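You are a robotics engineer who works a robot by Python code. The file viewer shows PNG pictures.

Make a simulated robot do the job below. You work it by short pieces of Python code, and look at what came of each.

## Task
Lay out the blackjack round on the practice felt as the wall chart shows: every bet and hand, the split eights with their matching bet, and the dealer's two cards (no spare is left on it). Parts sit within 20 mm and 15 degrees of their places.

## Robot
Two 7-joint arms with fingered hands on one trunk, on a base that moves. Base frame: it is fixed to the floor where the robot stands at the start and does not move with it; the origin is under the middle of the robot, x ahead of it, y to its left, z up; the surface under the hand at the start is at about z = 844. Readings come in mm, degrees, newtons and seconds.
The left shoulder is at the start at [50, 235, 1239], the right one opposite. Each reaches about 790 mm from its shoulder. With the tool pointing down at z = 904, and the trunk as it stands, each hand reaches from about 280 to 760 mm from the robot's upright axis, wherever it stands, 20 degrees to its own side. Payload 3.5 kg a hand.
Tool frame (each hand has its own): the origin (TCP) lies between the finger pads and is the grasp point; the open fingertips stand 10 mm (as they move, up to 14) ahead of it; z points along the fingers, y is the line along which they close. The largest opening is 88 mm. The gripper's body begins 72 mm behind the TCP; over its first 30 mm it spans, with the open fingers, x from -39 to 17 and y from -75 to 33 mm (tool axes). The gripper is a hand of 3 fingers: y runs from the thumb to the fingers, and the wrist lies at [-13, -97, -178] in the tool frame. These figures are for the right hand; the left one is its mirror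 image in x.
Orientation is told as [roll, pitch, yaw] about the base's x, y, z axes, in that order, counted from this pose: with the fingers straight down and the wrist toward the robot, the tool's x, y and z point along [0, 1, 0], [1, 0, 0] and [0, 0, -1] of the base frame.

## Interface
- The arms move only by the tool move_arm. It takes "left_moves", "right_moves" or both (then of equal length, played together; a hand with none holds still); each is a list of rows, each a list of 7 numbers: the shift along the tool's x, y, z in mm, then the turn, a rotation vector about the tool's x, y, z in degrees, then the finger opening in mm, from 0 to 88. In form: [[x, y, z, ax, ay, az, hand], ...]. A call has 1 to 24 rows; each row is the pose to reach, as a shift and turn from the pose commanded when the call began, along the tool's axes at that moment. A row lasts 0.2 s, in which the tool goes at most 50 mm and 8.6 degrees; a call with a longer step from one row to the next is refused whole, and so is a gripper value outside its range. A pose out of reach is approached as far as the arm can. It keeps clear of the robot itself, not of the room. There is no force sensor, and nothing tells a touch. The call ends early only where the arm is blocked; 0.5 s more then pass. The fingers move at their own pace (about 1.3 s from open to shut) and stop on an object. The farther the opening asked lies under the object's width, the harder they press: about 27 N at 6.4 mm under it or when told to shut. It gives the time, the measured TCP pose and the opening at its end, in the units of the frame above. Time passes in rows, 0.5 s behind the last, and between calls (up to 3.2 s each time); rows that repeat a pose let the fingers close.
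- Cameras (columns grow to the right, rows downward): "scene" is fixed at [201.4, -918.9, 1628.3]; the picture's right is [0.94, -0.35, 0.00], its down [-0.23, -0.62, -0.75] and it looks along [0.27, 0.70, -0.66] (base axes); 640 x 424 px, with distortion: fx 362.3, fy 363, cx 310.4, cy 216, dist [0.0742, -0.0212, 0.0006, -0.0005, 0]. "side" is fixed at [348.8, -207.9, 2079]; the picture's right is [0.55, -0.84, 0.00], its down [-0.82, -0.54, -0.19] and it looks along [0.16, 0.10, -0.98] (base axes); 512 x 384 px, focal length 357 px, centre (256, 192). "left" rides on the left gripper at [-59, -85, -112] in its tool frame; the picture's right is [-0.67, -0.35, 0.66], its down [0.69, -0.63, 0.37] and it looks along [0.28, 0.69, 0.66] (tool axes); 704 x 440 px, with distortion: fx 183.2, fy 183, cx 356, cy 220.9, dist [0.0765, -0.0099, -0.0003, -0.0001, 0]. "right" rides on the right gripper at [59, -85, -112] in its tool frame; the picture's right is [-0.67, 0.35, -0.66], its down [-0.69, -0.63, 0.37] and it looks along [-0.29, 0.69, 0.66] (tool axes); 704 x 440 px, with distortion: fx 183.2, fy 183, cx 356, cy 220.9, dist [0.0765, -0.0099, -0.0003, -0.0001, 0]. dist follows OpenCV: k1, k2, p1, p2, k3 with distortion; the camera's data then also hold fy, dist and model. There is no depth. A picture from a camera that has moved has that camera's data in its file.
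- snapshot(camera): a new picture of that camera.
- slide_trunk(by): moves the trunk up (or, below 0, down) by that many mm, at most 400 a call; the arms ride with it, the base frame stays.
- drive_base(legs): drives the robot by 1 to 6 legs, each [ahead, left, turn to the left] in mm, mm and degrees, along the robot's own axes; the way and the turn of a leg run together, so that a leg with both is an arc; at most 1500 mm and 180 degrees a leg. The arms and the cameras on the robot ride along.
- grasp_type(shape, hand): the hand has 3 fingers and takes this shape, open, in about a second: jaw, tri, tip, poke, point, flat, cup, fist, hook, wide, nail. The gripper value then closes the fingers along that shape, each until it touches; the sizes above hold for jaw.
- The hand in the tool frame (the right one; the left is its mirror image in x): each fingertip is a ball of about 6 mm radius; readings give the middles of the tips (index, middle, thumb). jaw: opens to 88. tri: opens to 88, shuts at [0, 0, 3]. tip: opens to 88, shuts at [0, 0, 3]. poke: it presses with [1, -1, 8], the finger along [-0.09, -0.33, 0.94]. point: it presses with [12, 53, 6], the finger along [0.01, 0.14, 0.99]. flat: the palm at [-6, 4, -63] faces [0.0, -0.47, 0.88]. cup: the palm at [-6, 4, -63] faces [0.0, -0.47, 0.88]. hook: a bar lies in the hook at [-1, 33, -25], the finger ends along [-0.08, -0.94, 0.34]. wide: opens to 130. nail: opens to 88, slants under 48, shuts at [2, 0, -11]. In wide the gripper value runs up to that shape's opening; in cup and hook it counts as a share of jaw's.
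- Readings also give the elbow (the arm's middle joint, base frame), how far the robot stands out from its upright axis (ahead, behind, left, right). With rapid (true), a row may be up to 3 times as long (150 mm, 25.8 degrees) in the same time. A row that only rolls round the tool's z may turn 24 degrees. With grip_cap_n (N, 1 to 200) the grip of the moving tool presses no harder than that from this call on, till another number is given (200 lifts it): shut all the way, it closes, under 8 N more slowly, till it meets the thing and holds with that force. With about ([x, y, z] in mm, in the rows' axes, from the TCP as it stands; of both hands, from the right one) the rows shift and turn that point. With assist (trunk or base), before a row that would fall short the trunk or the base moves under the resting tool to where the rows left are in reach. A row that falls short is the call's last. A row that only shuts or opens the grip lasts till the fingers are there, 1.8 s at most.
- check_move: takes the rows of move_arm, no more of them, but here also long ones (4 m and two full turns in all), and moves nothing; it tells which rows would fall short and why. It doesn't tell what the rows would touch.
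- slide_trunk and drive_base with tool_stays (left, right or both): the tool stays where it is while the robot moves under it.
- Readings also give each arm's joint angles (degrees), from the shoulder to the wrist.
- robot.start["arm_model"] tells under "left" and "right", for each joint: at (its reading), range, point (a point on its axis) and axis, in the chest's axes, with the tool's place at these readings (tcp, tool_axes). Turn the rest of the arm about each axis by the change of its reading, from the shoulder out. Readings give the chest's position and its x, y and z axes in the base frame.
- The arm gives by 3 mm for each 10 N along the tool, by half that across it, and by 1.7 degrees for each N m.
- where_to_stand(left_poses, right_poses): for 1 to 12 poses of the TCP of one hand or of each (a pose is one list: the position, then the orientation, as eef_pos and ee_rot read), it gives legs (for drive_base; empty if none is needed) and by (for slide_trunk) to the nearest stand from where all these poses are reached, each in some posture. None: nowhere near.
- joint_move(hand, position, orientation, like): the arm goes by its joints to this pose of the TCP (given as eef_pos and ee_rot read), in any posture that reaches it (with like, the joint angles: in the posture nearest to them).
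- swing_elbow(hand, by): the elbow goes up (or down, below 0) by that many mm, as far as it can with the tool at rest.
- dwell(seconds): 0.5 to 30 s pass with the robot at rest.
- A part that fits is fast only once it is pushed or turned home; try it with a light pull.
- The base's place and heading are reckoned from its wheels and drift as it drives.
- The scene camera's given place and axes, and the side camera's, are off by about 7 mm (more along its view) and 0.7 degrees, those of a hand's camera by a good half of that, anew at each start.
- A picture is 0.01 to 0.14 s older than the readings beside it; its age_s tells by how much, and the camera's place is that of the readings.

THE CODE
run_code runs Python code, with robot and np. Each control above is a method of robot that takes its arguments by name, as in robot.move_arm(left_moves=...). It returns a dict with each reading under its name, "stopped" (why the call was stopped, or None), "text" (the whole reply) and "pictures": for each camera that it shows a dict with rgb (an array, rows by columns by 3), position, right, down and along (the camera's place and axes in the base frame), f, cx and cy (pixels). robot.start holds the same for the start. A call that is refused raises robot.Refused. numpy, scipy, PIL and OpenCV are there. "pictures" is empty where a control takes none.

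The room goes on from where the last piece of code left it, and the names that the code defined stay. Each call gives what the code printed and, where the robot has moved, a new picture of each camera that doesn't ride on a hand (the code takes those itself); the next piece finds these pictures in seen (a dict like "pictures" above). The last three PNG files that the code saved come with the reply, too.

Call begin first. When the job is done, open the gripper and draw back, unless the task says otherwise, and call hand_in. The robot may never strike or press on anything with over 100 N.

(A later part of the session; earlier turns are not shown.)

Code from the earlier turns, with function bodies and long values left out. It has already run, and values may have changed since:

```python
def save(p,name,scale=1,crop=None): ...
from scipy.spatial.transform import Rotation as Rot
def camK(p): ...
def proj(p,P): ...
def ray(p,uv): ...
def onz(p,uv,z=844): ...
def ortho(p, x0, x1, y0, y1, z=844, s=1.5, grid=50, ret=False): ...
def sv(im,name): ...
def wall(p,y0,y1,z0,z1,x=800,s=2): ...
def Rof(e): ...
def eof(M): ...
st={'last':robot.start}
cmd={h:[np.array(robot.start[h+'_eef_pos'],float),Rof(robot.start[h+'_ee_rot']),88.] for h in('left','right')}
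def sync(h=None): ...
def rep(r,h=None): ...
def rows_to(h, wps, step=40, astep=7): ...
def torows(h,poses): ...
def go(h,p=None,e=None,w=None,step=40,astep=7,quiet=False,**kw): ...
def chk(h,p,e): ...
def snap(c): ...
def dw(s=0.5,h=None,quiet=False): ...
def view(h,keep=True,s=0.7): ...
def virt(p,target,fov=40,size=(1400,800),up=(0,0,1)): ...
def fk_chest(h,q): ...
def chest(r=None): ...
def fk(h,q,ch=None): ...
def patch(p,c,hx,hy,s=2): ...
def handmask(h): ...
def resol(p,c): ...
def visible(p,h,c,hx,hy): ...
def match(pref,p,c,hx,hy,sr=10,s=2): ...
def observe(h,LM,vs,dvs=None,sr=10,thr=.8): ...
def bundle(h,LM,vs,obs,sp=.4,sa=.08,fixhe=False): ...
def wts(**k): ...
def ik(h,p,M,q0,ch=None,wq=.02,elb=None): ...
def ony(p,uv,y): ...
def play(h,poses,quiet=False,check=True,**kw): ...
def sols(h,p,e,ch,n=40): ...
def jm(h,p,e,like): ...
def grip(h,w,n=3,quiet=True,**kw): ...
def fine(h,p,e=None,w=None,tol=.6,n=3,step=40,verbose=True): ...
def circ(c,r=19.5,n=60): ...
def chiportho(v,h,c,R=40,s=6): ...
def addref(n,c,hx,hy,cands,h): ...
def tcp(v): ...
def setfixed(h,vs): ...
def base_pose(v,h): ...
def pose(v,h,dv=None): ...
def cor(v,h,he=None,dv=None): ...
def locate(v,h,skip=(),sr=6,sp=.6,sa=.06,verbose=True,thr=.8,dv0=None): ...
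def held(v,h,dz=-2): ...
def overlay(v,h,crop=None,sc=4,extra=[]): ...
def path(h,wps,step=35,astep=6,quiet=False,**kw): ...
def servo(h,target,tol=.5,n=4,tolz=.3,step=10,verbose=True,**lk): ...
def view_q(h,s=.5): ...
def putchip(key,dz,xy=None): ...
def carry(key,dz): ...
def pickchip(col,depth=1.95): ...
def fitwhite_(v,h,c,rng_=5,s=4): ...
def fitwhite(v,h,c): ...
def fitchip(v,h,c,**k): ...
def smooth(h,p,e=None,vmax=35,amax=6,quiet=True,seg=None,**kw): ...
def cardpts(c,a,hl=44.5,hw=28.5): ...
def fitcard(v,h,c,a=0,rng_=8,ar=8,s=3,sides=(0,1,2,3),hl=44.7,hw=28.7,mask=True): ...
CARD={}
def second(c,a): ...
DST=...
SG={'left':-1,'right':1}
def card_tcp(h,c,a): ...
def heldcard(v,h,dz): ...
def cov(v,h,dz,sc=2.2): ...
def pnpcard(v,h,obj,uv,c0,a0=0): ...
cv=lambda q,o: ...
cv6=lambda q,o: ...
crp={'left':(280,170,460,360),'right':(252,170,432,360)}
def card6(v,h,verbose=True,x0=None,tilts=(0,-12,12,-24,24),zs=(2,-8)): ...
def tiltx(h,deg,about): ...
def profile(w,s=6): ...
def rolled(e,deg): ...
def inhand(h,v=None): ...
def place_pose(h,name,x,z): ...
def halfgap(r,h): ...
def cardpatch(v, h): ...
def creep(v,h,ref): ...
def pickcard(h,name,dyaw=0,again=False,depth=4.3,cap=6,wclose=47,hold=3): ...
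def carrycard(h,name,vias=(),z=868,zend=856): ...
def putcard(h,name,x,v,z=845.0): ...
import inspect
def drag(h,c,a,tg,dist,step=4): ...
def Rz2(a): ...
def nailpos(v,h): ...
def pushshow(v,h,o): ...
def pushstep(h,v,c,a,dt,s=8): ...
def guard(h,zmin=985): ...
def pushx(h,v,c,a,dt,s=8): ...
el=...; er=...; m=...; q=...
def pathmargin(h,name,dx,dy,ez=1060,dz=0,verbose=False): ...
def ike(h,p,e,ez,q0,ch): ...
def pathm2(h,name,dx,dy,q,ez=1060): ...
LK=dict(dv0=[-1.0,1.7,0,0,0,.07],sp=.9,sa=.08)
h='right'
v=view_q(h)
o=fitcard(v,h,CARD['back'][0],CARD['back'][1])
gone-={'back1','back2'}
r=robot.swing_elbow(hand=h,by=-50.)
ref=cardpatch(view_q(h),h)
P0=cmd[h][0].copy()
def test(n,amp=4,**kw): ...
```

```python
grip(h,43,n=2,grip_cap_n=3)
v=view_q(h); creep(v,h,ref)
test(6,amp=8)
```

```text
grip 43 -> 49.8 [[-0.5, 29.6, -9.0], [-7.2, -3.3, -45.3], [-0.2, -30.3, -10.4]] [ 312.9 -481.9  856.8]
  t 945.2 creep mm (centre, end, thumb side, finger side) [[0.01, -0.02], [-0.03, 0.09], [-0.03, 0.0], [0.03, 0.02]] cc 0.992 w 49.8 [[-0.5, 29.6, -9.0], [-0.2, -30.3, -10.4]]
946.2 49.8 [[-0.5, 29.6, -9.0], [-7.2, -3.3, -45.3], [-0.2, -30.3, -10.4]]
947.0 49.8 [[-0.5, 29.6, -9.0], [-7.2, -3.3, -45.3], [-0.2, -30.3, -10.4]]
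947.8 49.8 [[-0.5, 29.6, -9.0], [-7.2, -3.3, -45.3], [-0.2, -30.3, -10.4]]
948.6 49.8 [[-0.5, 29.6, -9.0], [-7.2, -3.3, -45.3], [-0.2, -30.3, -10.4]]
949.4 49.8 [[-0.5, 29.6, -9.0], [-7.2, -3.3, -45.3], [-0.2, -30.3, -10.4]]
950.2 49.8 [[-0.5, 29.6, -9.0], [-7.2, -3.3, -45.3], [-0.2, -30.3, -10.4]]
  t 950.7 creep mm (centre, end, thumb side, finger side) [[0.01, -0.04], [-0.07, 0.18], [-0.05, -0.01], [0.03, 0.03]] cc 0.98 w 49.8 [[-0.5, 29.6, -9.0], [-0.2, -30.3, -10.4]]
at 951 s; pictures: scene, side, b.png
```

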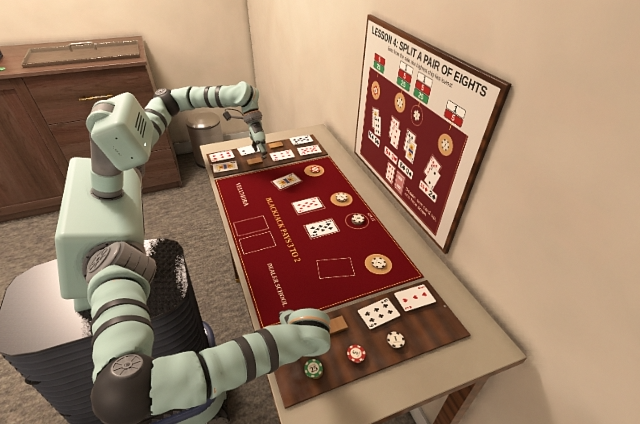

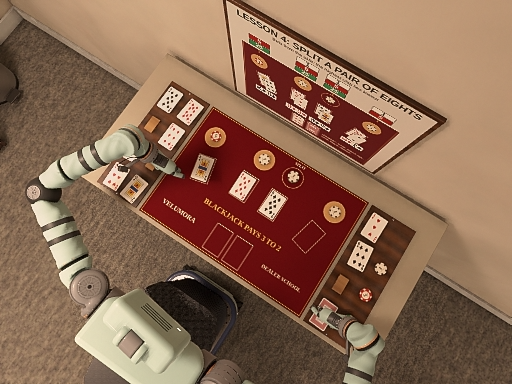

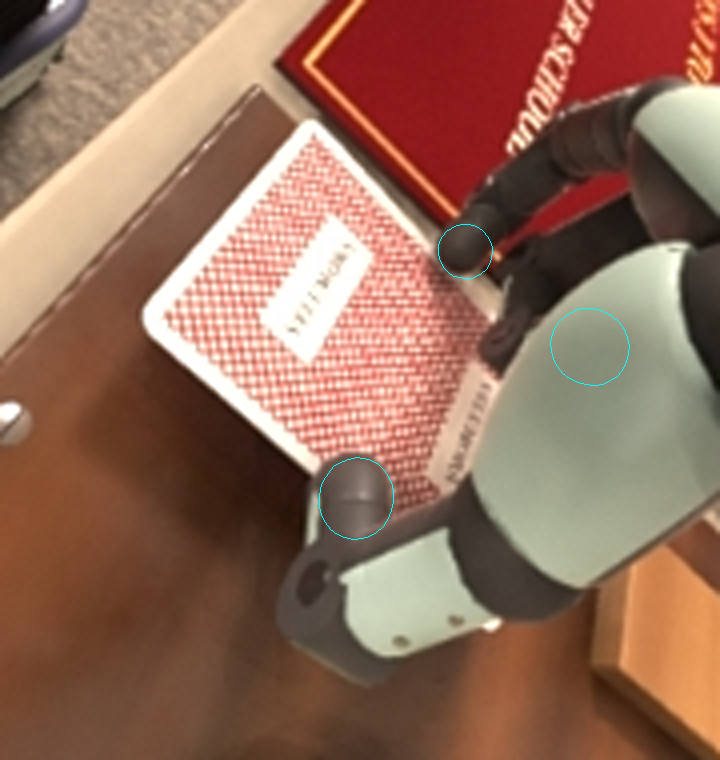

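```python
def carry1(h,name,zmid=863,zend=848,clear=100,n=24,off=(0,0),comp=2.5,via=None,dry=False):
    c,a=DST[name]; e=[0,0,a+90*SG[h]]; M1=Rof(e); p0,M0,w=cmd[h]
    dv=np.array(LK.get('dv0',np.zeros(6)))[:3]
    T=np.r_[c,zend]+M1@[-off[0],comp-off[1],0]-dv
    rv=Rot.from_matrix(M0.T@M1).as_rotvec(); D=np.linalg.norm((T-p0)[:2]); poses=[]
    for i in range(1,n+1):
        u=np.clip((i-1)/(n-1),0,1); s=3*u*u-2*u**3; p=p0+(T-p0)*s
        if via is not None: p=p+np.r_[via,0]*np.sin(np.pi*s)
        d=s*D; p[2]=p0[2]+(zmid-p0[2])*min(1,i/2) if d<clear else zmid+(zend-zmid)*np.clip((d-clear)/(D-clear),0,1)**2
        poses.append((p,M0@Rot.from_rotvec(rv*s).as_matrix(),w))
    if dry: print(robot.check_move(**{h+'_moves':torows(h,poses)})['text']); return poses
    r=play(h,poses,quiet=True); print(r[h+'_eef_pos'],'w',r[h+'_width'],r[h+'_fingertips'],r[h+'_joint angles'],r[h+'_elbow'])
    return T+dv
T=carry1(h,'back')
v=view_q(h); d=creep(v,h,ref); locate(v,h,**LK); print(T)
sv(overlay(v,h,crop=(192,130,482,400),sc=3,extra=[cardpts(np.r_[DST['back'][0],843.9],0)]),'b.png')
```

```text
[321.9, -135.8, 848.4] w 49.5 [[0.2, 27.6, -9.4], [-7.2, -3.3, -45.3], [0.8, -28.8, -9.7]] [134.1, 64.4, -118.4, 123.5, -56.8, 27.8, 136.8] [233.6, -461.2, 1173.8]
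  t 956.9 creep mm (centre, end, thumb side, finger side) [[-0.02, -0.85], [-0.38, 1.14], [0.47, -0.82], [-0.67, 0.09]] cc 0.94 w 49.5 [[0.2, 27.6, -9.4], [0.8, -28.8, -9.7]]
locate [ 320.5 -135.4  847.9] dv [-1.62  1.34 -0.8  -0.01 -0.    0.08] sd [0.23 0.92 0.6 ] rms 0.02 1
[ 322.  -134.3  848. ]
at 957 s; pictures: scene, side, b.png
```

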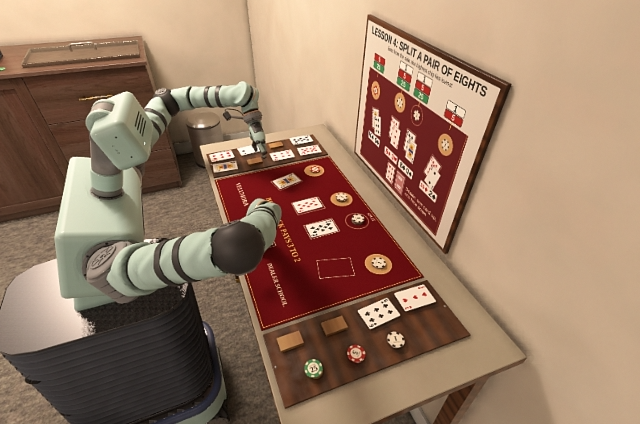

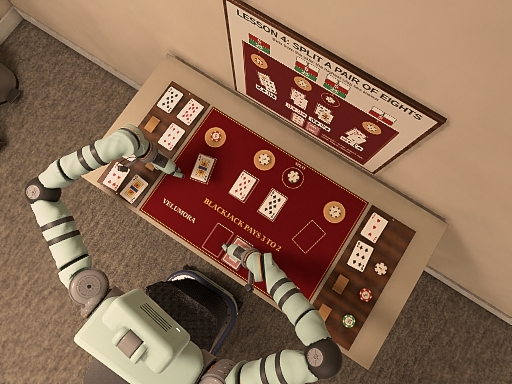

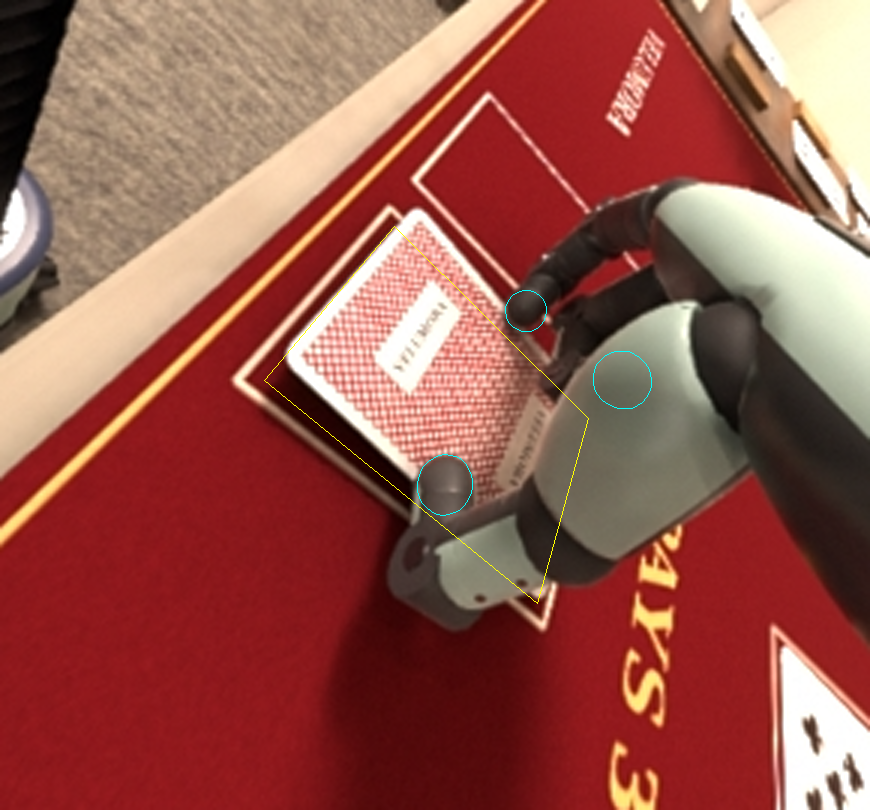

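```python
def release(h,name,v,T,z=845.8,zc=843.9):
    d=np.r_[T[:2],z]-pose(v,h)[0]; d[:2]=np.clip(d[:2],-3,3)
    play(h,[(cmd[h][0]+d*k,cmd[h][1],cmd[h][2]) for k in (.5,1,1)],quiet=True,check=False)
    grip(h,56.5,n=2); st['holding']=False
    go(h,cmd[h][0]+[0,0,8],step=4,quiet=True)
    smooth(h,cmd[h][0]+[0,0,32],vmax=15)
    v=view_q(h); locate(v,h,**LK); c,a=DST[name]; o=fitcard(v,h,np.r_[c,zc],a,rng_=6,ar=6); print(name,'lies at',np.round(o[0][:2],1),round(o[1],1),'error',np.round(o[0][:2]-c,1),round(o[1]-a,1),'score',round(o[2]))
    cx=(230,130,520,400) if h=='left' else (192,130,482,400)
    sv(overlay(v,h,crop=cx,sc=3,extra=[cardpts(np.r_[c,zc],a)]),'b.png'); return v
v=release(h,'back',v,T)
```

```text
grip 56.5 -> 56.3 [[0.6, 34.4, -6.2], [-6.1, -3.5, -39.1], [0.1, -35.0, -6.2]] [ 323.4 -134.9  846. ]
locate [ 322.2 -134.8  886.6] dv [-1.39  1.31  0.49  0.03 -0.01  0.05] sd [0.27 0.77 0.63] rms 0.1 2
back lies at [ 316.4 -136.6] -0.9 error [-5.6  0.2] -0.9 score 108
at 961 s; pictures: scene, side, b.png
```

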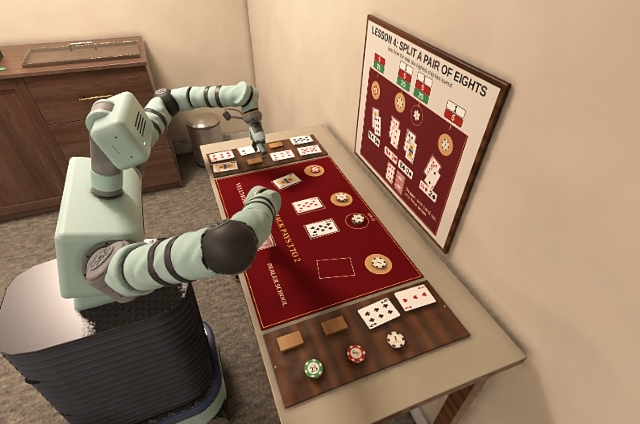

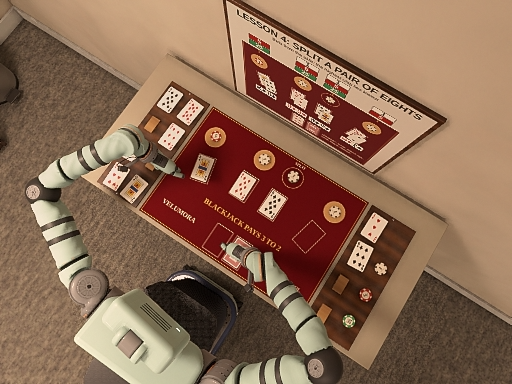

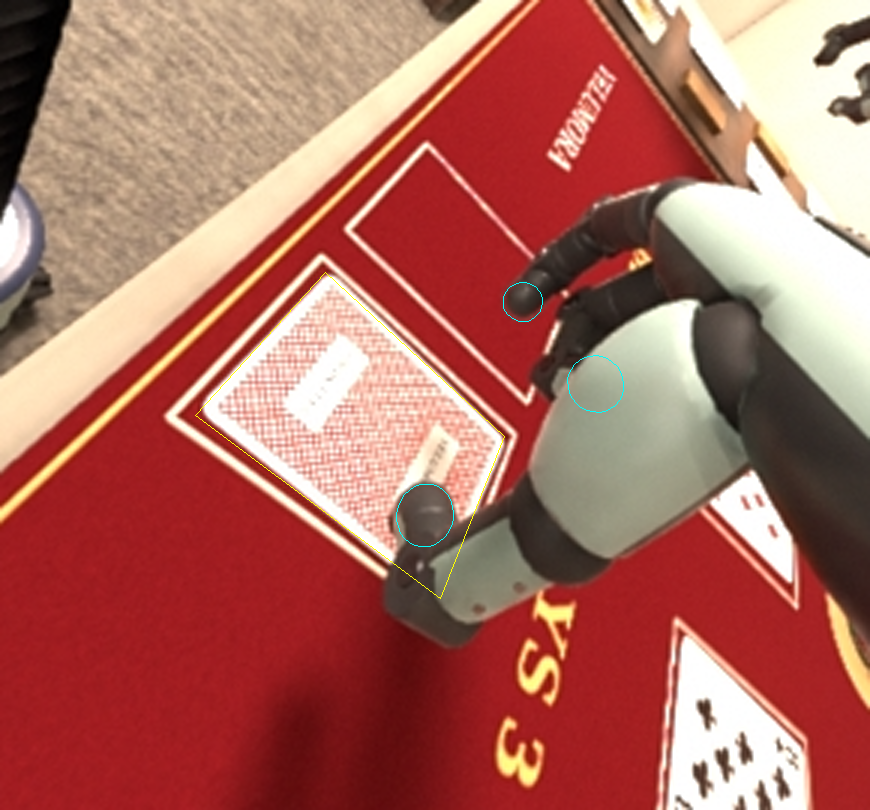

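```python
gone|={'d12','back1','back2'}
smooth('right',cmd['right'][0]+[10,0,50],vmax=25)
smooth('right',[430,-400,960],[0,0,90],vmax=35,quiet=False)
h='left'
smooth(h,[420,200,1030],[0,0,-90],vmax=30,quiet=False)
q,er,m,el=ike('left',[420,200,1030],[0,0,-90],1120,np.array([60,85,-40,100,-76,90,80.]),chest()); print(np.round(q),er,m,el)
try: jm(h,[420,200,1030],[0,0,-90],q)
except Exception as ex: print(ex)
```

```text
right [427.5, -401.0, 960.8] [-0.1, 0.0, 89.7] w 56.8 q [133.1, 87.5, -114.9, 83.2, -56.8, 91.9, 72.8] elbow [152.5, -548.2, 1149.3]
Traceback (most recent call last):
  File "code134", line 5, in <module>
    smooth(h,[420,200,1030],[0,0,-90],vmax=30,quiet=False)
    ~~~~~~^^^^^^^^^^^^^^^^^^^^^^^^^^^^^^^^^^^^^^^^^^^^^^^^
  File "code56", line 14, in smooth
    r=play(h,[(p0+(p-p0)*k,M0@Rot.from_rotvec(rv*k).as_matrix(),w) for k in s],quiet=True,**kw)
  File "code16", line 7, in play
    if not t.startswith('every row is in reach'): raise RuntimeError(t)
                                                  ^^^^^^^^^^^^^^^^^^^^^
RuntimeError: left hand would fall short: row 5 (row 5: joint 5 at its end (1 is at the shoulder); short by 9.0 mm and 1.0 degrees; another posture of the arm reaches the last pose; with assist the robot looks for a place from which the rows are in reach)
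left fingertips at the last pose, as now bent (base frame): [[419.0, 171.0, 1042.0], [426.0, 203.0, 1071.0], [419.0, 230.0, 1042.0]]
at 966 s; pictures: scene, side
```

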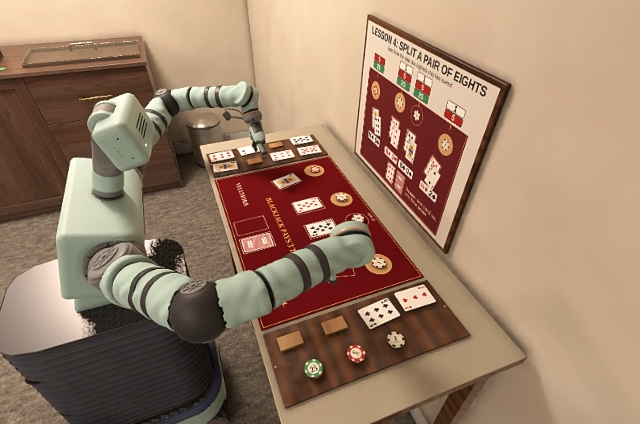

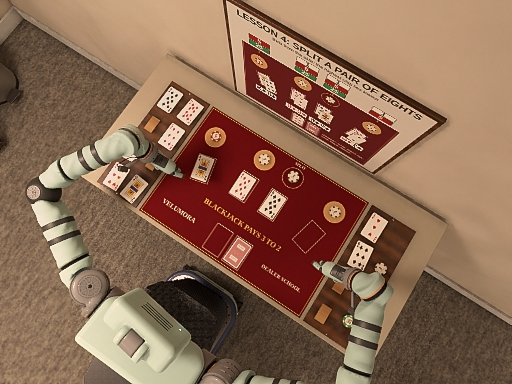

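```python
smooth(h,[390,120,1000],[0,0,-80],vmax=30,quiet=False)
q,er,m,el=ike('left',[390,140,1020],[0,0,-90],1130,np.array([70,85,-50,100,-76,90,80.]),chest()); print(np.round(q),er,m,el)
try: jm(h,[390,140,1020],[0,0,-90],q)
except Exception as ex: print(ex)
```

```text
left [388.0, 119.8, 1001.5] [0.3, -0.1, -80.4] w 47.6 q [101.9, 85.5, -57.6, 105.0, 153.1, -87.6, -7.8] elbow [176.1, 400.4, 1100.0]
[118.  86. -77.  97. -69.  93. 102.] 4.568465001964301e-13 46.77578079608186 [ 170.91458782  392.37900243 1130.        ]
left pos [389.7, 138.0, 1020.4] rot [-0.1, 0.2, -89.8] w 47.6 t 971.6 
[114.4, 86.0, -73.5, 97.5, -70.5, 93.9, 102.0] [170.3, 393.1, 1128.6]
at 972 s; pictures: scene, side
```

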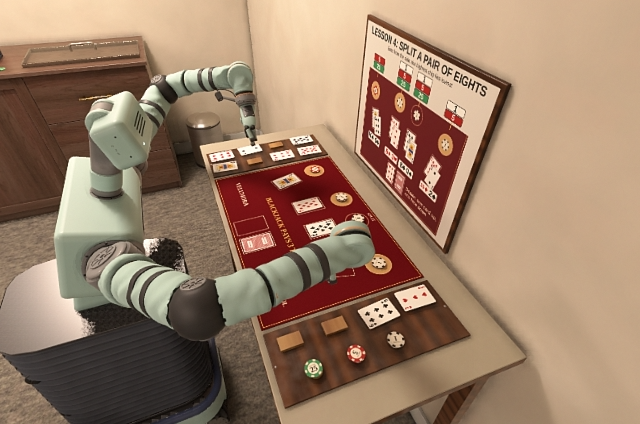

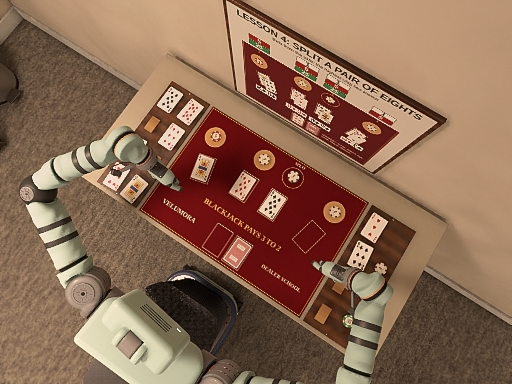

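```python
LK=dict(dv0=[-1.5,1.3,0,0,0,.07],sp=.9,sa=.08)
grip(h,56.5,n=3,grip_cap_n=20)
smooth(h,[380,300,930],[0,0,-88],vmax=30,quiet=False)
smooth(h,[313,366,895],[0,0,-87.5],vmax=25,quiet=False)
print(chk(h,[322,-57,846],[0,0,-90])[:300])
v=view_q(h); locate(v,h,**LK); o=fitcard(v,h,CARD['6h'][0],CARD['6h'][1]); print(o,CARD['6h'],v['tips'].tolist()); pushshow(v,h,o)
```

```text
grip 56.5 -> 55.9 [[-0.1, 33.5, -6.5], [7.1, -2.5, -40.0], [0.3, -35.1, -7.1]] [ 389.9  140.2 1019.8]
left [382.7, 302.1, 928.4] [-0.1, -0.2, -88.5] w 56.0 q [98.2, 100.5, -78.1, 89.9, -68.4, 97.8, 71.0] elbow [102.5, 432.9, 1105.7]
left [313.8, 369.0, 893.6] [-0.2, -0.2, -87.9] w 56.0 q [90.0, 113.6, -82.1, 94.7, -63.7, 96.3, 57.1] elbow [37.1, 442.8, 1112.7]
every row is in reach
left fingertips at the last pose, as now bent (base frame): [[322.0, -89.0, 852.0], [329.0, -52.0, 886.0], [322.0, -20.0, 853.0]]
locate [313.1 369.9 893.8] dv [-1.08  0.46  0.34  0.   -0.01  0.1 ] sd [0.19 0.35 0.49] rms 0.06 3
(array([311.58420028, 366.54327299, 855.3       ]), np.float64(2.506444827914585), np.float64(62.34929656982422)) (array([311.95820683, 366.43977163, 855.3       ]), np.float64(2.5015653698787945)) [[-0.1, 33.5, -6.5], [7.1, -2.5, -40.0], [0.3, -35.1, -7.1]]
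at 978 s; pictures: scene, side, b.png
```

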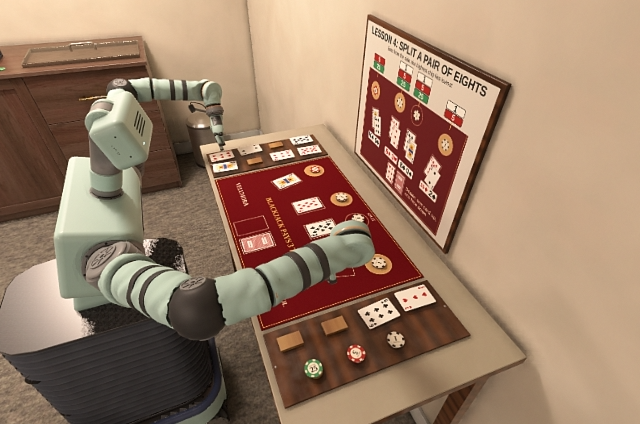

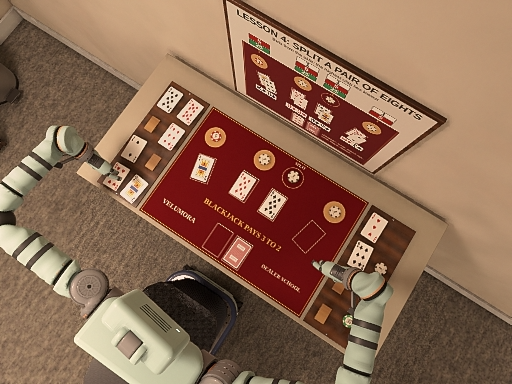

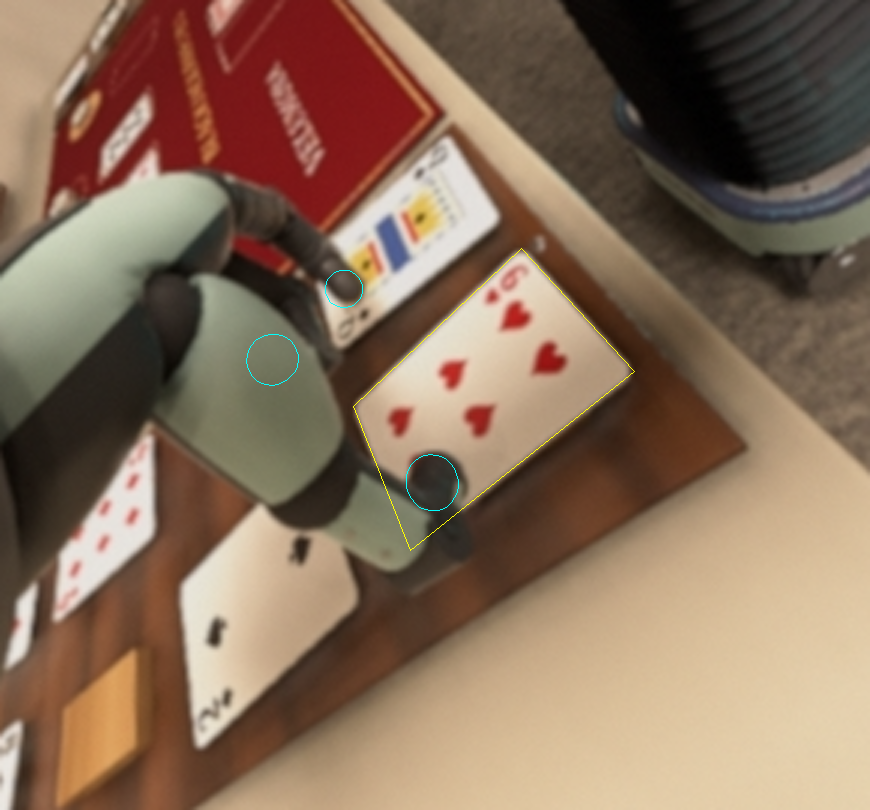

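```python
x=pickcard(h,'6h'); print(st['last']['left_elbow'],st['last']['left_joint angles'])
```

```text
left [313.3, 369.0, 888.9] [-0.2, -0.1, -87.9] w 56.0 q [89.5, 113.5, -82.4, 95.0, -63.2, 95.3, 57.1] elbow [37.1, 442.8, 1112.7]
locate: none
card (array([311.00922992, 367.04930741, 855.3       ]), np.float64(2.58921716161851), np.float64(54.8464241027832)) 56.0 [[-0.1, 33.5, -6.5], [7.1, -2.5, -40.0], [0.3, -35.1, -7.1]]
locate: none
locate: none
locate: none
  servo [310.43 365.61 851.09] err [ 0.4   0.93 -0.09] cmd [311.  362.3 852.5]
locate: none
  servo [311.19 366.6  850.8 ] err [-0.36 -0.06  0.2 ] cmd [311.4 363.2 852.4]
t 984.4 card6 [ 0.  -0.2 -4.4  0.5  0.1  0.1] score 61 finger edge [28.3 -4.1] thumb edge [-28.7  -4.7] w 56.0
grip 47 -> 50.0 [[-0.3, 28.4, -9.3], [6.9, -2.0, -47.3], [1.0, -29.6, -8.7]] [313.5 365.7 851.1]
t 986.2 card6 [-0.4 -0.9 -4.2  0.2 -0.7  0.2] score 59 finger edge [27.6 -4.1] thumb edge [-29.3  -4.3] w 49.8
locate: none
halfgap 29.049999999999997 [311.69351217 366.93452121 850.68796747]
t 988.0 card6 [-0.4 -1.2 -5.   0.4 -2.1  0.4] score 58 finger edge [27.3 -4.8] thumb edge [-29.7  -5.2] w 49.4
lifted [312.54183699 367.13943602 857.07214835]
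  t 988.0 creep mm (centre, end, thumb side, finger side) [[-0.52, 0.25], [-0.57, 0.94], [-0.52, 0.17], [-0.54, 0.66]] cc 0.996 w 49.4 [[0.3, 29.5, -10.1], [1.1, -29.7, -10.4]]
[40.2, 441.9, 1108.8] [86.3, 112.5, -84.4, 96.2, -60.1, 88.7, 57.2]
at 988 s; pictures: scene, side, a.png
```

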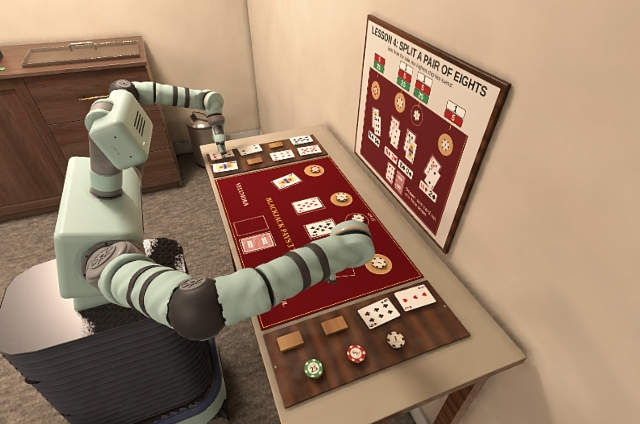

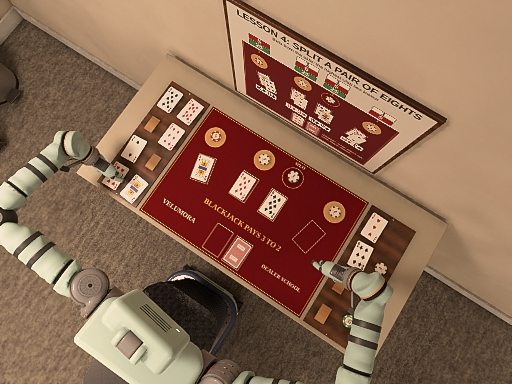

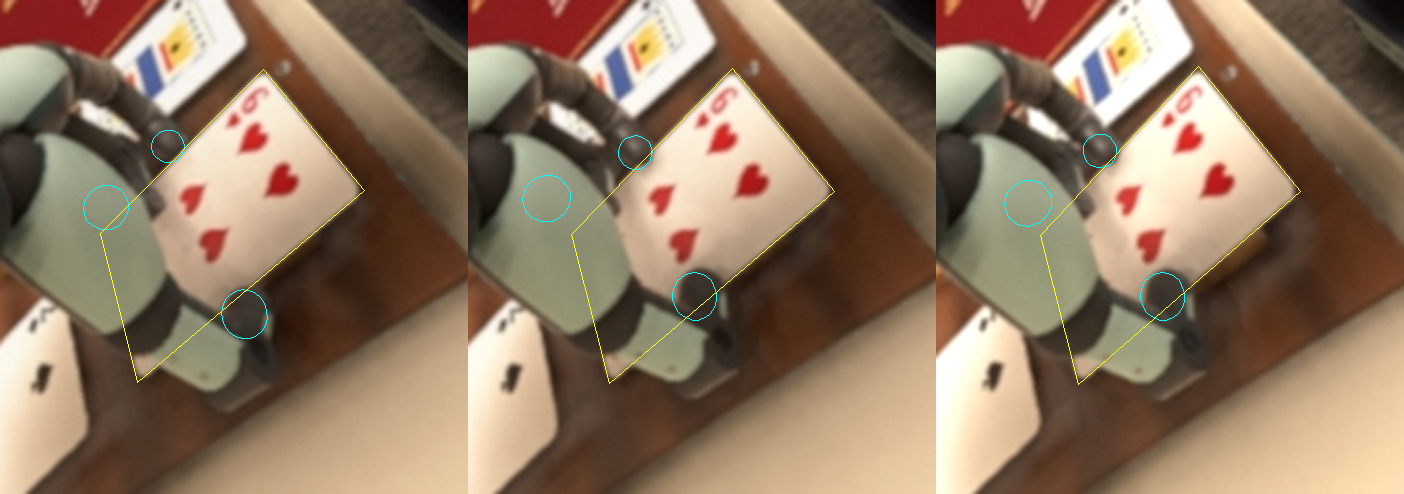

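```python
st['holding']=True
grip(h,43,n=2,grip_cap_n=3)
v=view_q(h); creep(v,h,st['ref']); ref=cardpatch(v,h)
T=carry1(h,'6h',zmid=865,clear=170,off=(-.4,-.5),comp=1.5)
v=view_q(h); d=creep(v,h,ref); locate(v,h,**LK); print(T)
sv(overlay(v,h,crop=(230,130,520,400),sc=3,extra=[cardpts(np.r_[DST['6h'][0],843.9],0)]),'b.png')
```

```text
grip 43 -> 49.4 [[0.3, 29.5, -10.1], [6.7, -3.1, -45.2], [1.1, -29.7, -10.4]] [313.2 365.8 856.1]
  t 989.0 creep mm (centre, end, thumb side, finger side) [[-0.5, 0.24], [-0.58, 0.95], [-0.5, 0.17], [-0.54, 0.66]] cc 0.996 w 49.4 [[0.3, 29.5, -10.1], [1.1, -29.7, -10.4]]
[324.0, -58.8, 847.6] w 49.6 [[0.2, 27.9, -10.4], [6.7, -3.1, -45.2], [-0.5, -28.2, -9.6]] [110.7, 62.5, -86.5, 121.5, -87.6, 47.5, 155.1] [262.8, 315.0, 1086.0]
  t 994.8 creep mm (centre, end, thumb side, finger side) [[0.62, -1.12], [-1.02, 0.66], [0.41, -0.8], [0.02, -0.55]] cc 0.945 w 49.6 [[0.2, 27.9, -10.4], [-0.5, -28.2, -9.6]]
locate [322.9 -57.1 848.4] dv [-1.    0.7   0.27  0.    0.    0.07] sd [0.13 0.41 0.9 ] rms 0.01 1
[322.4 -58.5 848. ]
at 995 s; pictures: scene, side, b.png
```

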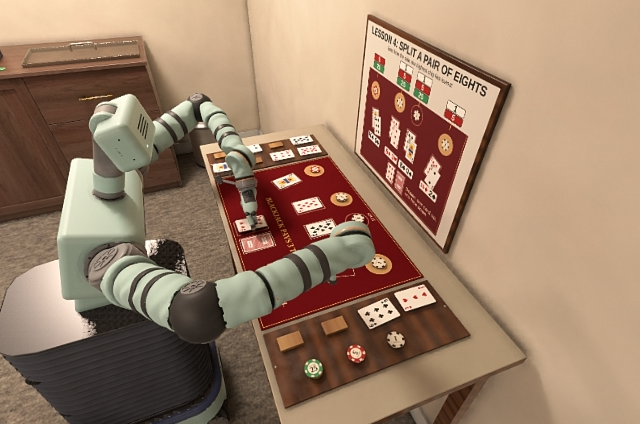

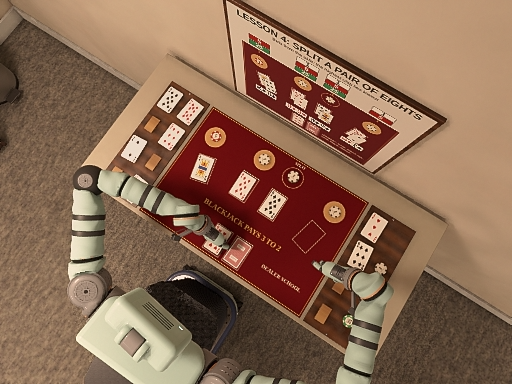

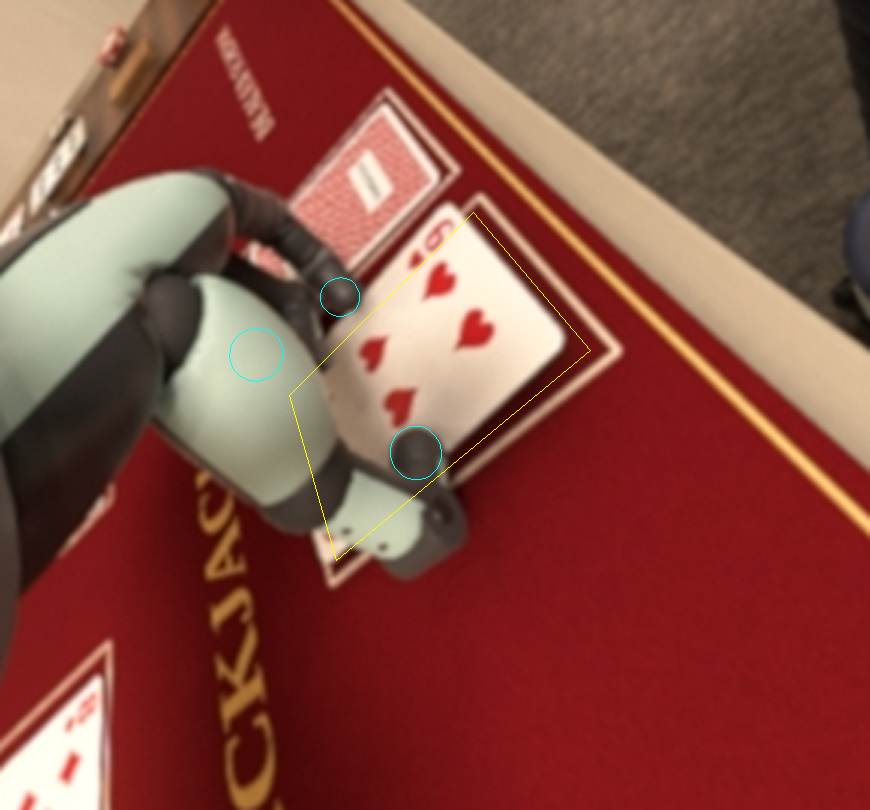

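```python
v=release(h,'6h',v,T); gone|={'d1a','d1b'}
```

```text
grip 56.5 -> 56.5 [[-0.1, 33.5, -4.8], [7.4, -3.6, -40.1], [0.1, -35.2, -7.0]] [323.1 -60.5 844.8]
locate [323.6 -60.1 886.2] dv [ 0.42  1.55 -0.07  0.   -0.    0.09] sd [0.46 0.84 0.54] rms 0.03 1
6h lies at [323.3 -56.9] 2.0 error [ 1.3 -0.4] 2.0 score 78
at 999 s; pictures: scene, side, b.png
```

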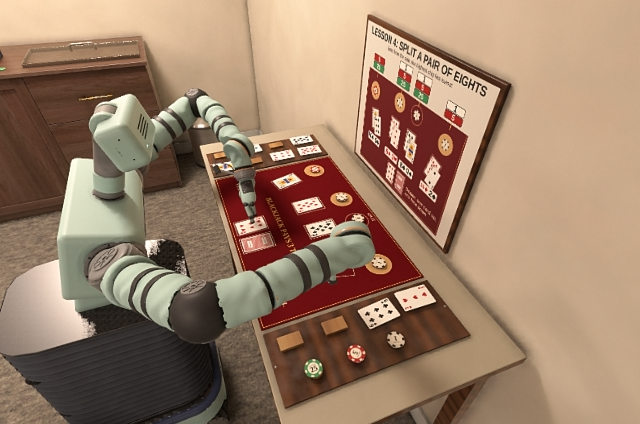

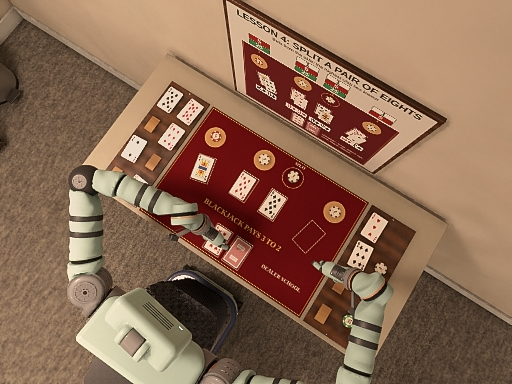

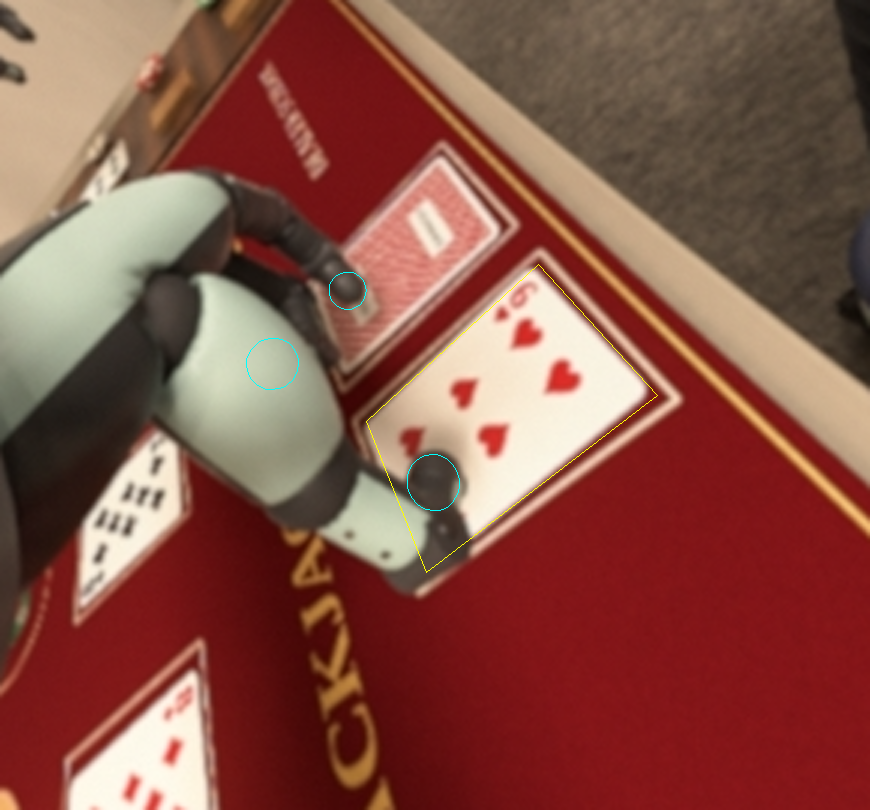

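```python
smooth(h,cmd[h][0]+[10,10,45],vmax=25)
smooth(h,[430,200,945],[0,0,-92],vmax=35,quiet=False)
print(st['last']['robot x, y, heading'])
r=robot.drive_base(legs=[[150,-6,0]]); st['last']=r; print(r['text']); sync()
for k in ('left','right'):
    v=view_q(k); locate(v,k,sr=12,sp=6,sa=1); print(k,v['pos'])
```

```text
left [430.8, 201.4, 945.5] [-0.1, -0.3, -92.2] w 56.5 q [106.4, 85.7, -79.0, 87.5, -69.6, 93.8, 83.1] elbow [171.5, 398.3, 1103.6]
[-115.3, -77.9, -0.2]
time_s: 1005.1
left_eef_pos: [580.7, 191.7, 943.5]
left_ee_rot: [-0.1, -0.1, -92.5]
left_width: 56.5
left_shape: nail
left_fingertips: [[-0.1, 33.5, -4.8], [7.4, -3.6, -40.1], [0.1, -35.2, -7.0]]
left_joint angles: [106.4, 85.6, -79.1, 87.3, -69.7, 93.8, 83.0]
left_elbow: [324.7, 392.0, 1104.6]
right_eef_pos: [574.9, -410.9, 959.2]
right_ee_rot: [0.2, 0.0, 89.5]
right_width: 56.8
right_shape: nail
right_fingertips: [[-0.3, 34.0, -4.8], [-6.1, -3.5, -39.1], [0.1, -35.0, -6.2]]
right_joint angles: [133.6, 86.9, -116.4, 82.8, -56.0, 91.7, 72.3]
right_elbow: [296.8, -555.9, 1153.5]
trunk travel left (down, up): [-110.0, 345.0]
robot x, y, heading: [25.2, -85.5, -0.2]
stands out: [609.0, 247.0, 547.0, 541.0]
chest position: [102.1, -85.7, 1020.6]
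chest axes: [[0.9497, -0.0079, -0.313], [0.0083, 1.0, 0.0], [0.313, -0.0026, 0.9498]]
locate [576.6 193.9 945.9] dv [-3.05  1.31  0.16 -0.04 -0.18  0.32] sd [0.32 0.15 0.72] rms 0.05 6
left [579.1 193.2 946.3]
locate [ 573.3 -407.4  960.3] dv [ 0.85  2.17 -0.39 -0.1   0.12  0.21] sd [0.19 0.17 0.25] rms 0.12 10
right [ 572.2 -409.3  960.8]
at 1006 s; pictures: scene, side
```

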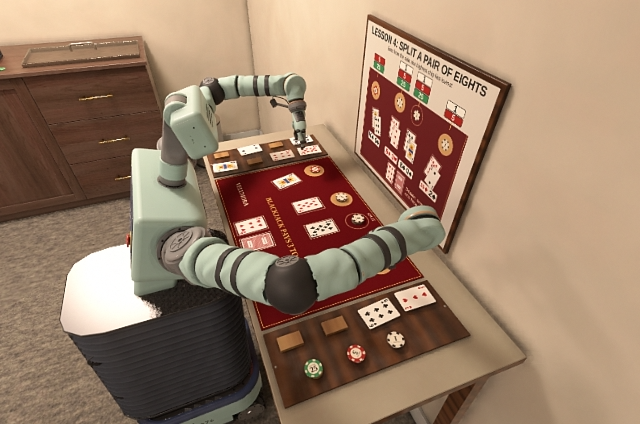

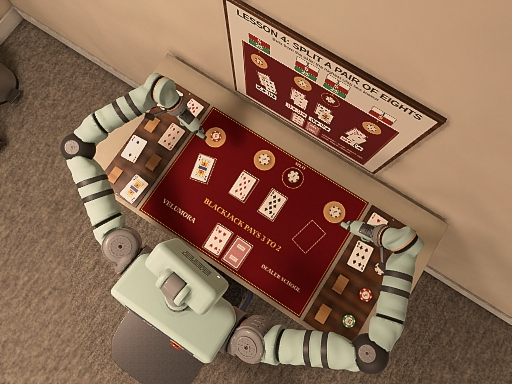

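```python
DR=dict(d=np.array([-1.7,1.7]),th=.32,p=np.array([575.,0]))
def drift(p):
    r=np.array(p[:2])-DR['p']; t=np.radians(DR['th']); return np.r_[DR['d']+t*np.array([-r[1],r[0]]),0,0,0,DR['th']]
if '_locate' not in globals(): _locate=locate
def locate(v,h,**k):
    k.setdefault('dv0',drift(v['pos'])); return _locate(v,h,**k)
LK=dict(sp=.9,sa=.08)
src=inspect.getsource(carry1).replace("dv=np.array(LK.get('dv0',np.zeros(6)))[:3]","dv=drift(c)[:3]"); exec(src)
smooth('right',[560,-560,975],[0,0,90],vmax=30,quiet=False)
h='left'
smooth(h,[652,284,900],[0,0,-94.2],vmax=25,quiet=False)
v=view_q(h); locate(v,h,**LK); o=fitcard(v,h,CARD['10d'][0],CARD['10d'][1]); print(o,CARD['10d'],v['tips'].tolist()); pushshow(v,h,o)
ps=carry1(h,'10d',zmid=868,clear=330,dry=True)
```

```text
right [560.3, -560.5, 974.9] [-0.3, -0.1, 90.0] w 56.8 q [129.0, 88.4, -119.4, 55.0, -69.1, 122.0, 36.9] elbow [296.2, -563.2, 1137.8]
left [650.7, 283.8, 901.3] [0.2, -0.2, -94.2] w 56.5 q [103.6, 71.5, -85.8, 47.7, -76.3, 113.7, 48.2] elbow [378.2, 346.1, 1077.0]
locate [648.8 286.3 901.5] dv [-2.33  2.35  0.43 -0.02  0.01  0.25] sd [0.11 0.09 0.25] rms 0.17 5
(array([649.31142463, 285.66719422, 855.3       ]), np.float64(-4.3061267468293085), np.float64(64.91666412353516)) (array([649.62054714, 285.97150722, 855.3       ]), np.float64(-4.216984239008013)) [[-0.1, 33.5, -4.8], [7.4, -3.6, -40.1], [0.1, -35.2, -7.0]]
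every row is in reach
left fingertips at the last pose, as now bent (base frame): [[493.0, -348.0, 854.0], [509.0, -314.0, 889.0], [510.0, -281.0, 856.0]]
at 1011 s; pictures: scene, side, b.png
```

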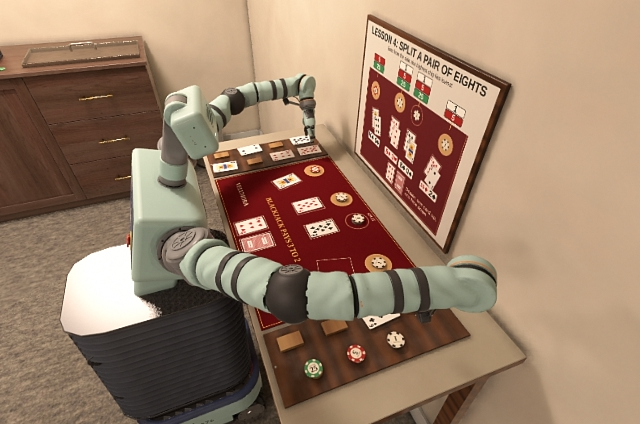

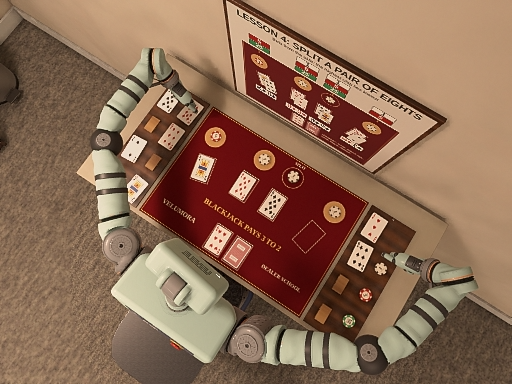

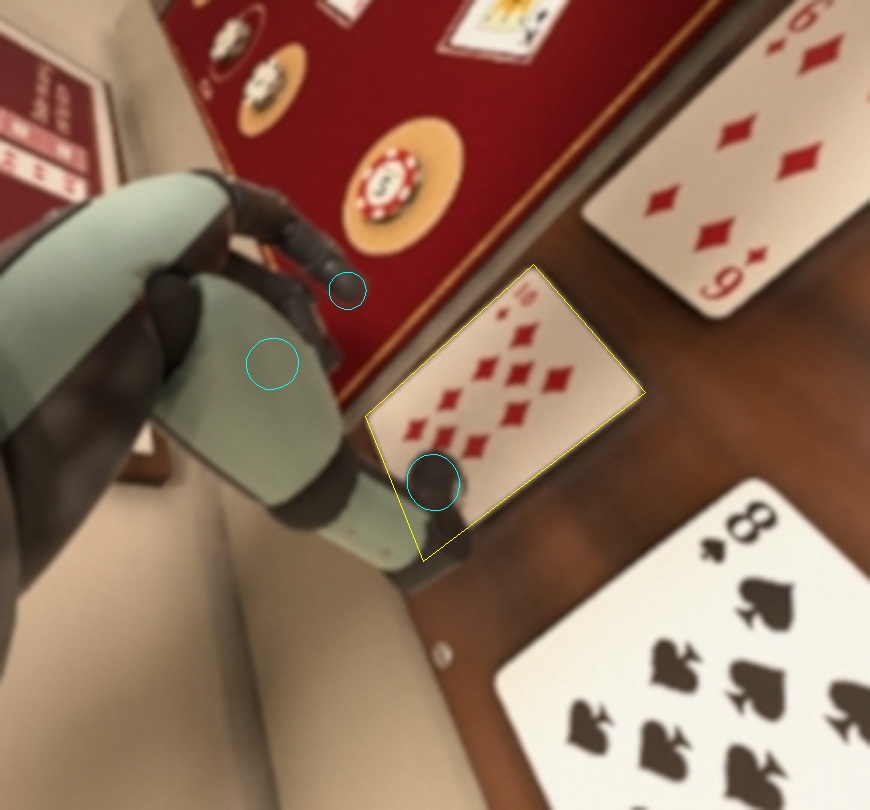

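```python
x=pickcard(h,'10d'); print(st['last']['left_elbow'],st['last']['left_joint angles'])
```

```text
left [649.5, 287.0, 893.2] [0.2, -0.2, -94.1] w 56.5 q [102.3, 72.3, -85.3, 49.4, -75.6, 111.8, 49.0] elbow [376.9, 353.5, 1074.1]
locate [646.3 288.  873.2] dv [-3.47  2.25  0.32  0.07 -0.01  0.25] sd [0.19 0.29 0.44] rms 0.07 3
card (array([649.42445219, 286.11817547, 855.3       ]), np.float64(-3.510232631188278), np.float64(49.718074798583984)) 56.5 [[-0.1, 33.5, -4.8], [7.4, -3.6, -40.1], [0.1, -35.2, -7.0]]
  servo [649.24 285.7  850.53] err [-0.05 -0.07  0.47] cmd [652.1 283.5 848. ]
t 1015.8 card6 [ 0.5 -0.4 -5.8  0.7 -0.2  0.7] score 55 finger edge [28.1 -5.5] thumb edge [-28.9  -6.1] w 56.5
grip 47 -> 42.8 [[-0.1, 28.7, -9.8], [6.5, -3.4, -40.8], [0.2, -28.5, -10.7]] [652.6 283.4 849.9]
t 1017.7 card6 [ 2.1  3.3 -6.6  0.7 -0.1 -2.1] score 36 finger edge [31.8 -6.3] thumb edge [-25.2  -7. ] w 47.9
halfgap 28.85 [649.26132943 285.67991443 850.51843133]
t 1019.8 card6 [-0.6 -1.4 -6.5 -3.3 -4.3  2.1] score 29 finger edge [27.1 -8.2] thumb edge [-29.8  -4.8] w 47.9
lifted [648.53916162 285.59916625 856.15191812]
creep: no match
[381.0, 352.9, 1051.8] [97.7, 71.2, -83.9, 50.2, -73.5, 106.5, 50.4]
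at 1020 s; pictures: scene, side, a.png
```

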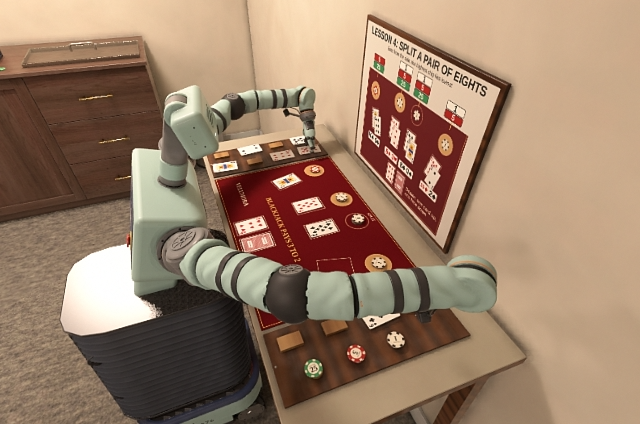

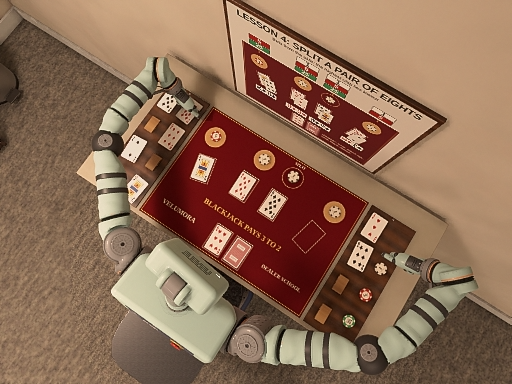

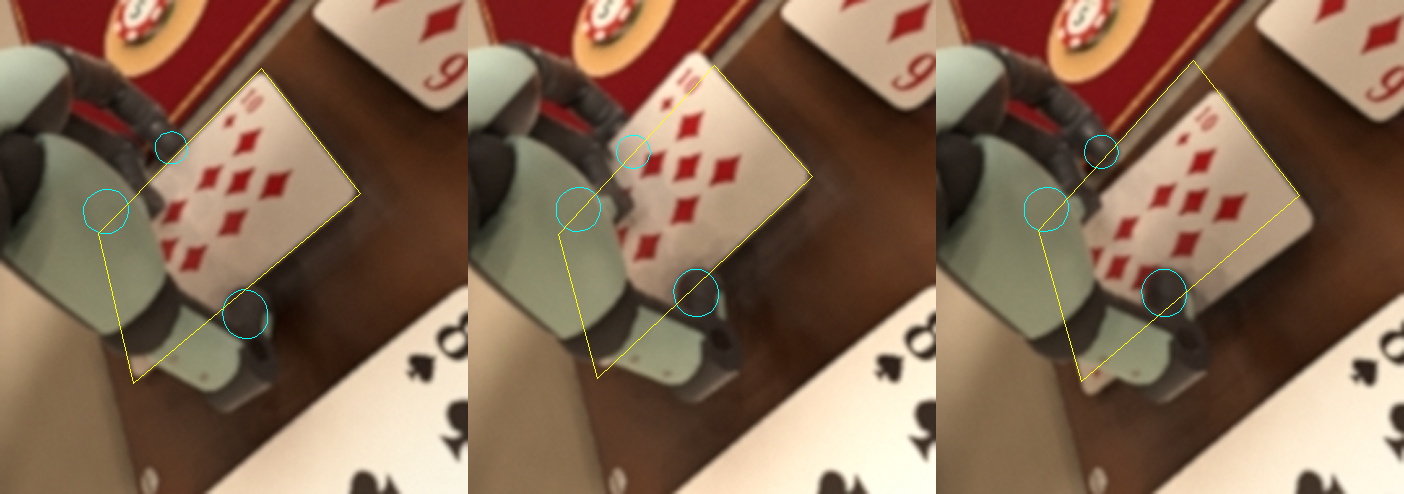

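```python
go(h,cmd[h][0]+[0,0,16],step=3,quiet=True); grip(h,56.5,n=3,grip_cap_n=20)
v=view_q(h); locate(v,h,**LK); o=fitcard(v,h,CARD['10d'][0],CARD['10d'][1]); print(o,CARD['10d'],v['tips'].tolist()); pushshow(v,h,o)
```

```text
grip 56.5 -> 56.5 [[0.1, 33.8, -4.8], [6.9, -2.9, -38.8], [-0.1, -34.9, -6.4]] [651.2 283.3 870.7]
locate [649.1 285.5 871.9] dv [-3.04  1.68  0.69  0.03 -0.    0.3 ] sd [0.18 0.26 0.42] rms 0.04 3
(array([649.97688352, 290.79993676, 855.3       ]), np.float64(-5.573071061784072), np.float64(49.29353332519531)) (array([649.42445219, 286.11817547, 855.3       ]), np.float64(-3.510232631188278)) [[0.1, 33.8, -4.8], [6.9, -2.9, -38.8], [-0.1, -34.9, -6.4]]
at 1023 s; pictures: scene, side, b.png
```

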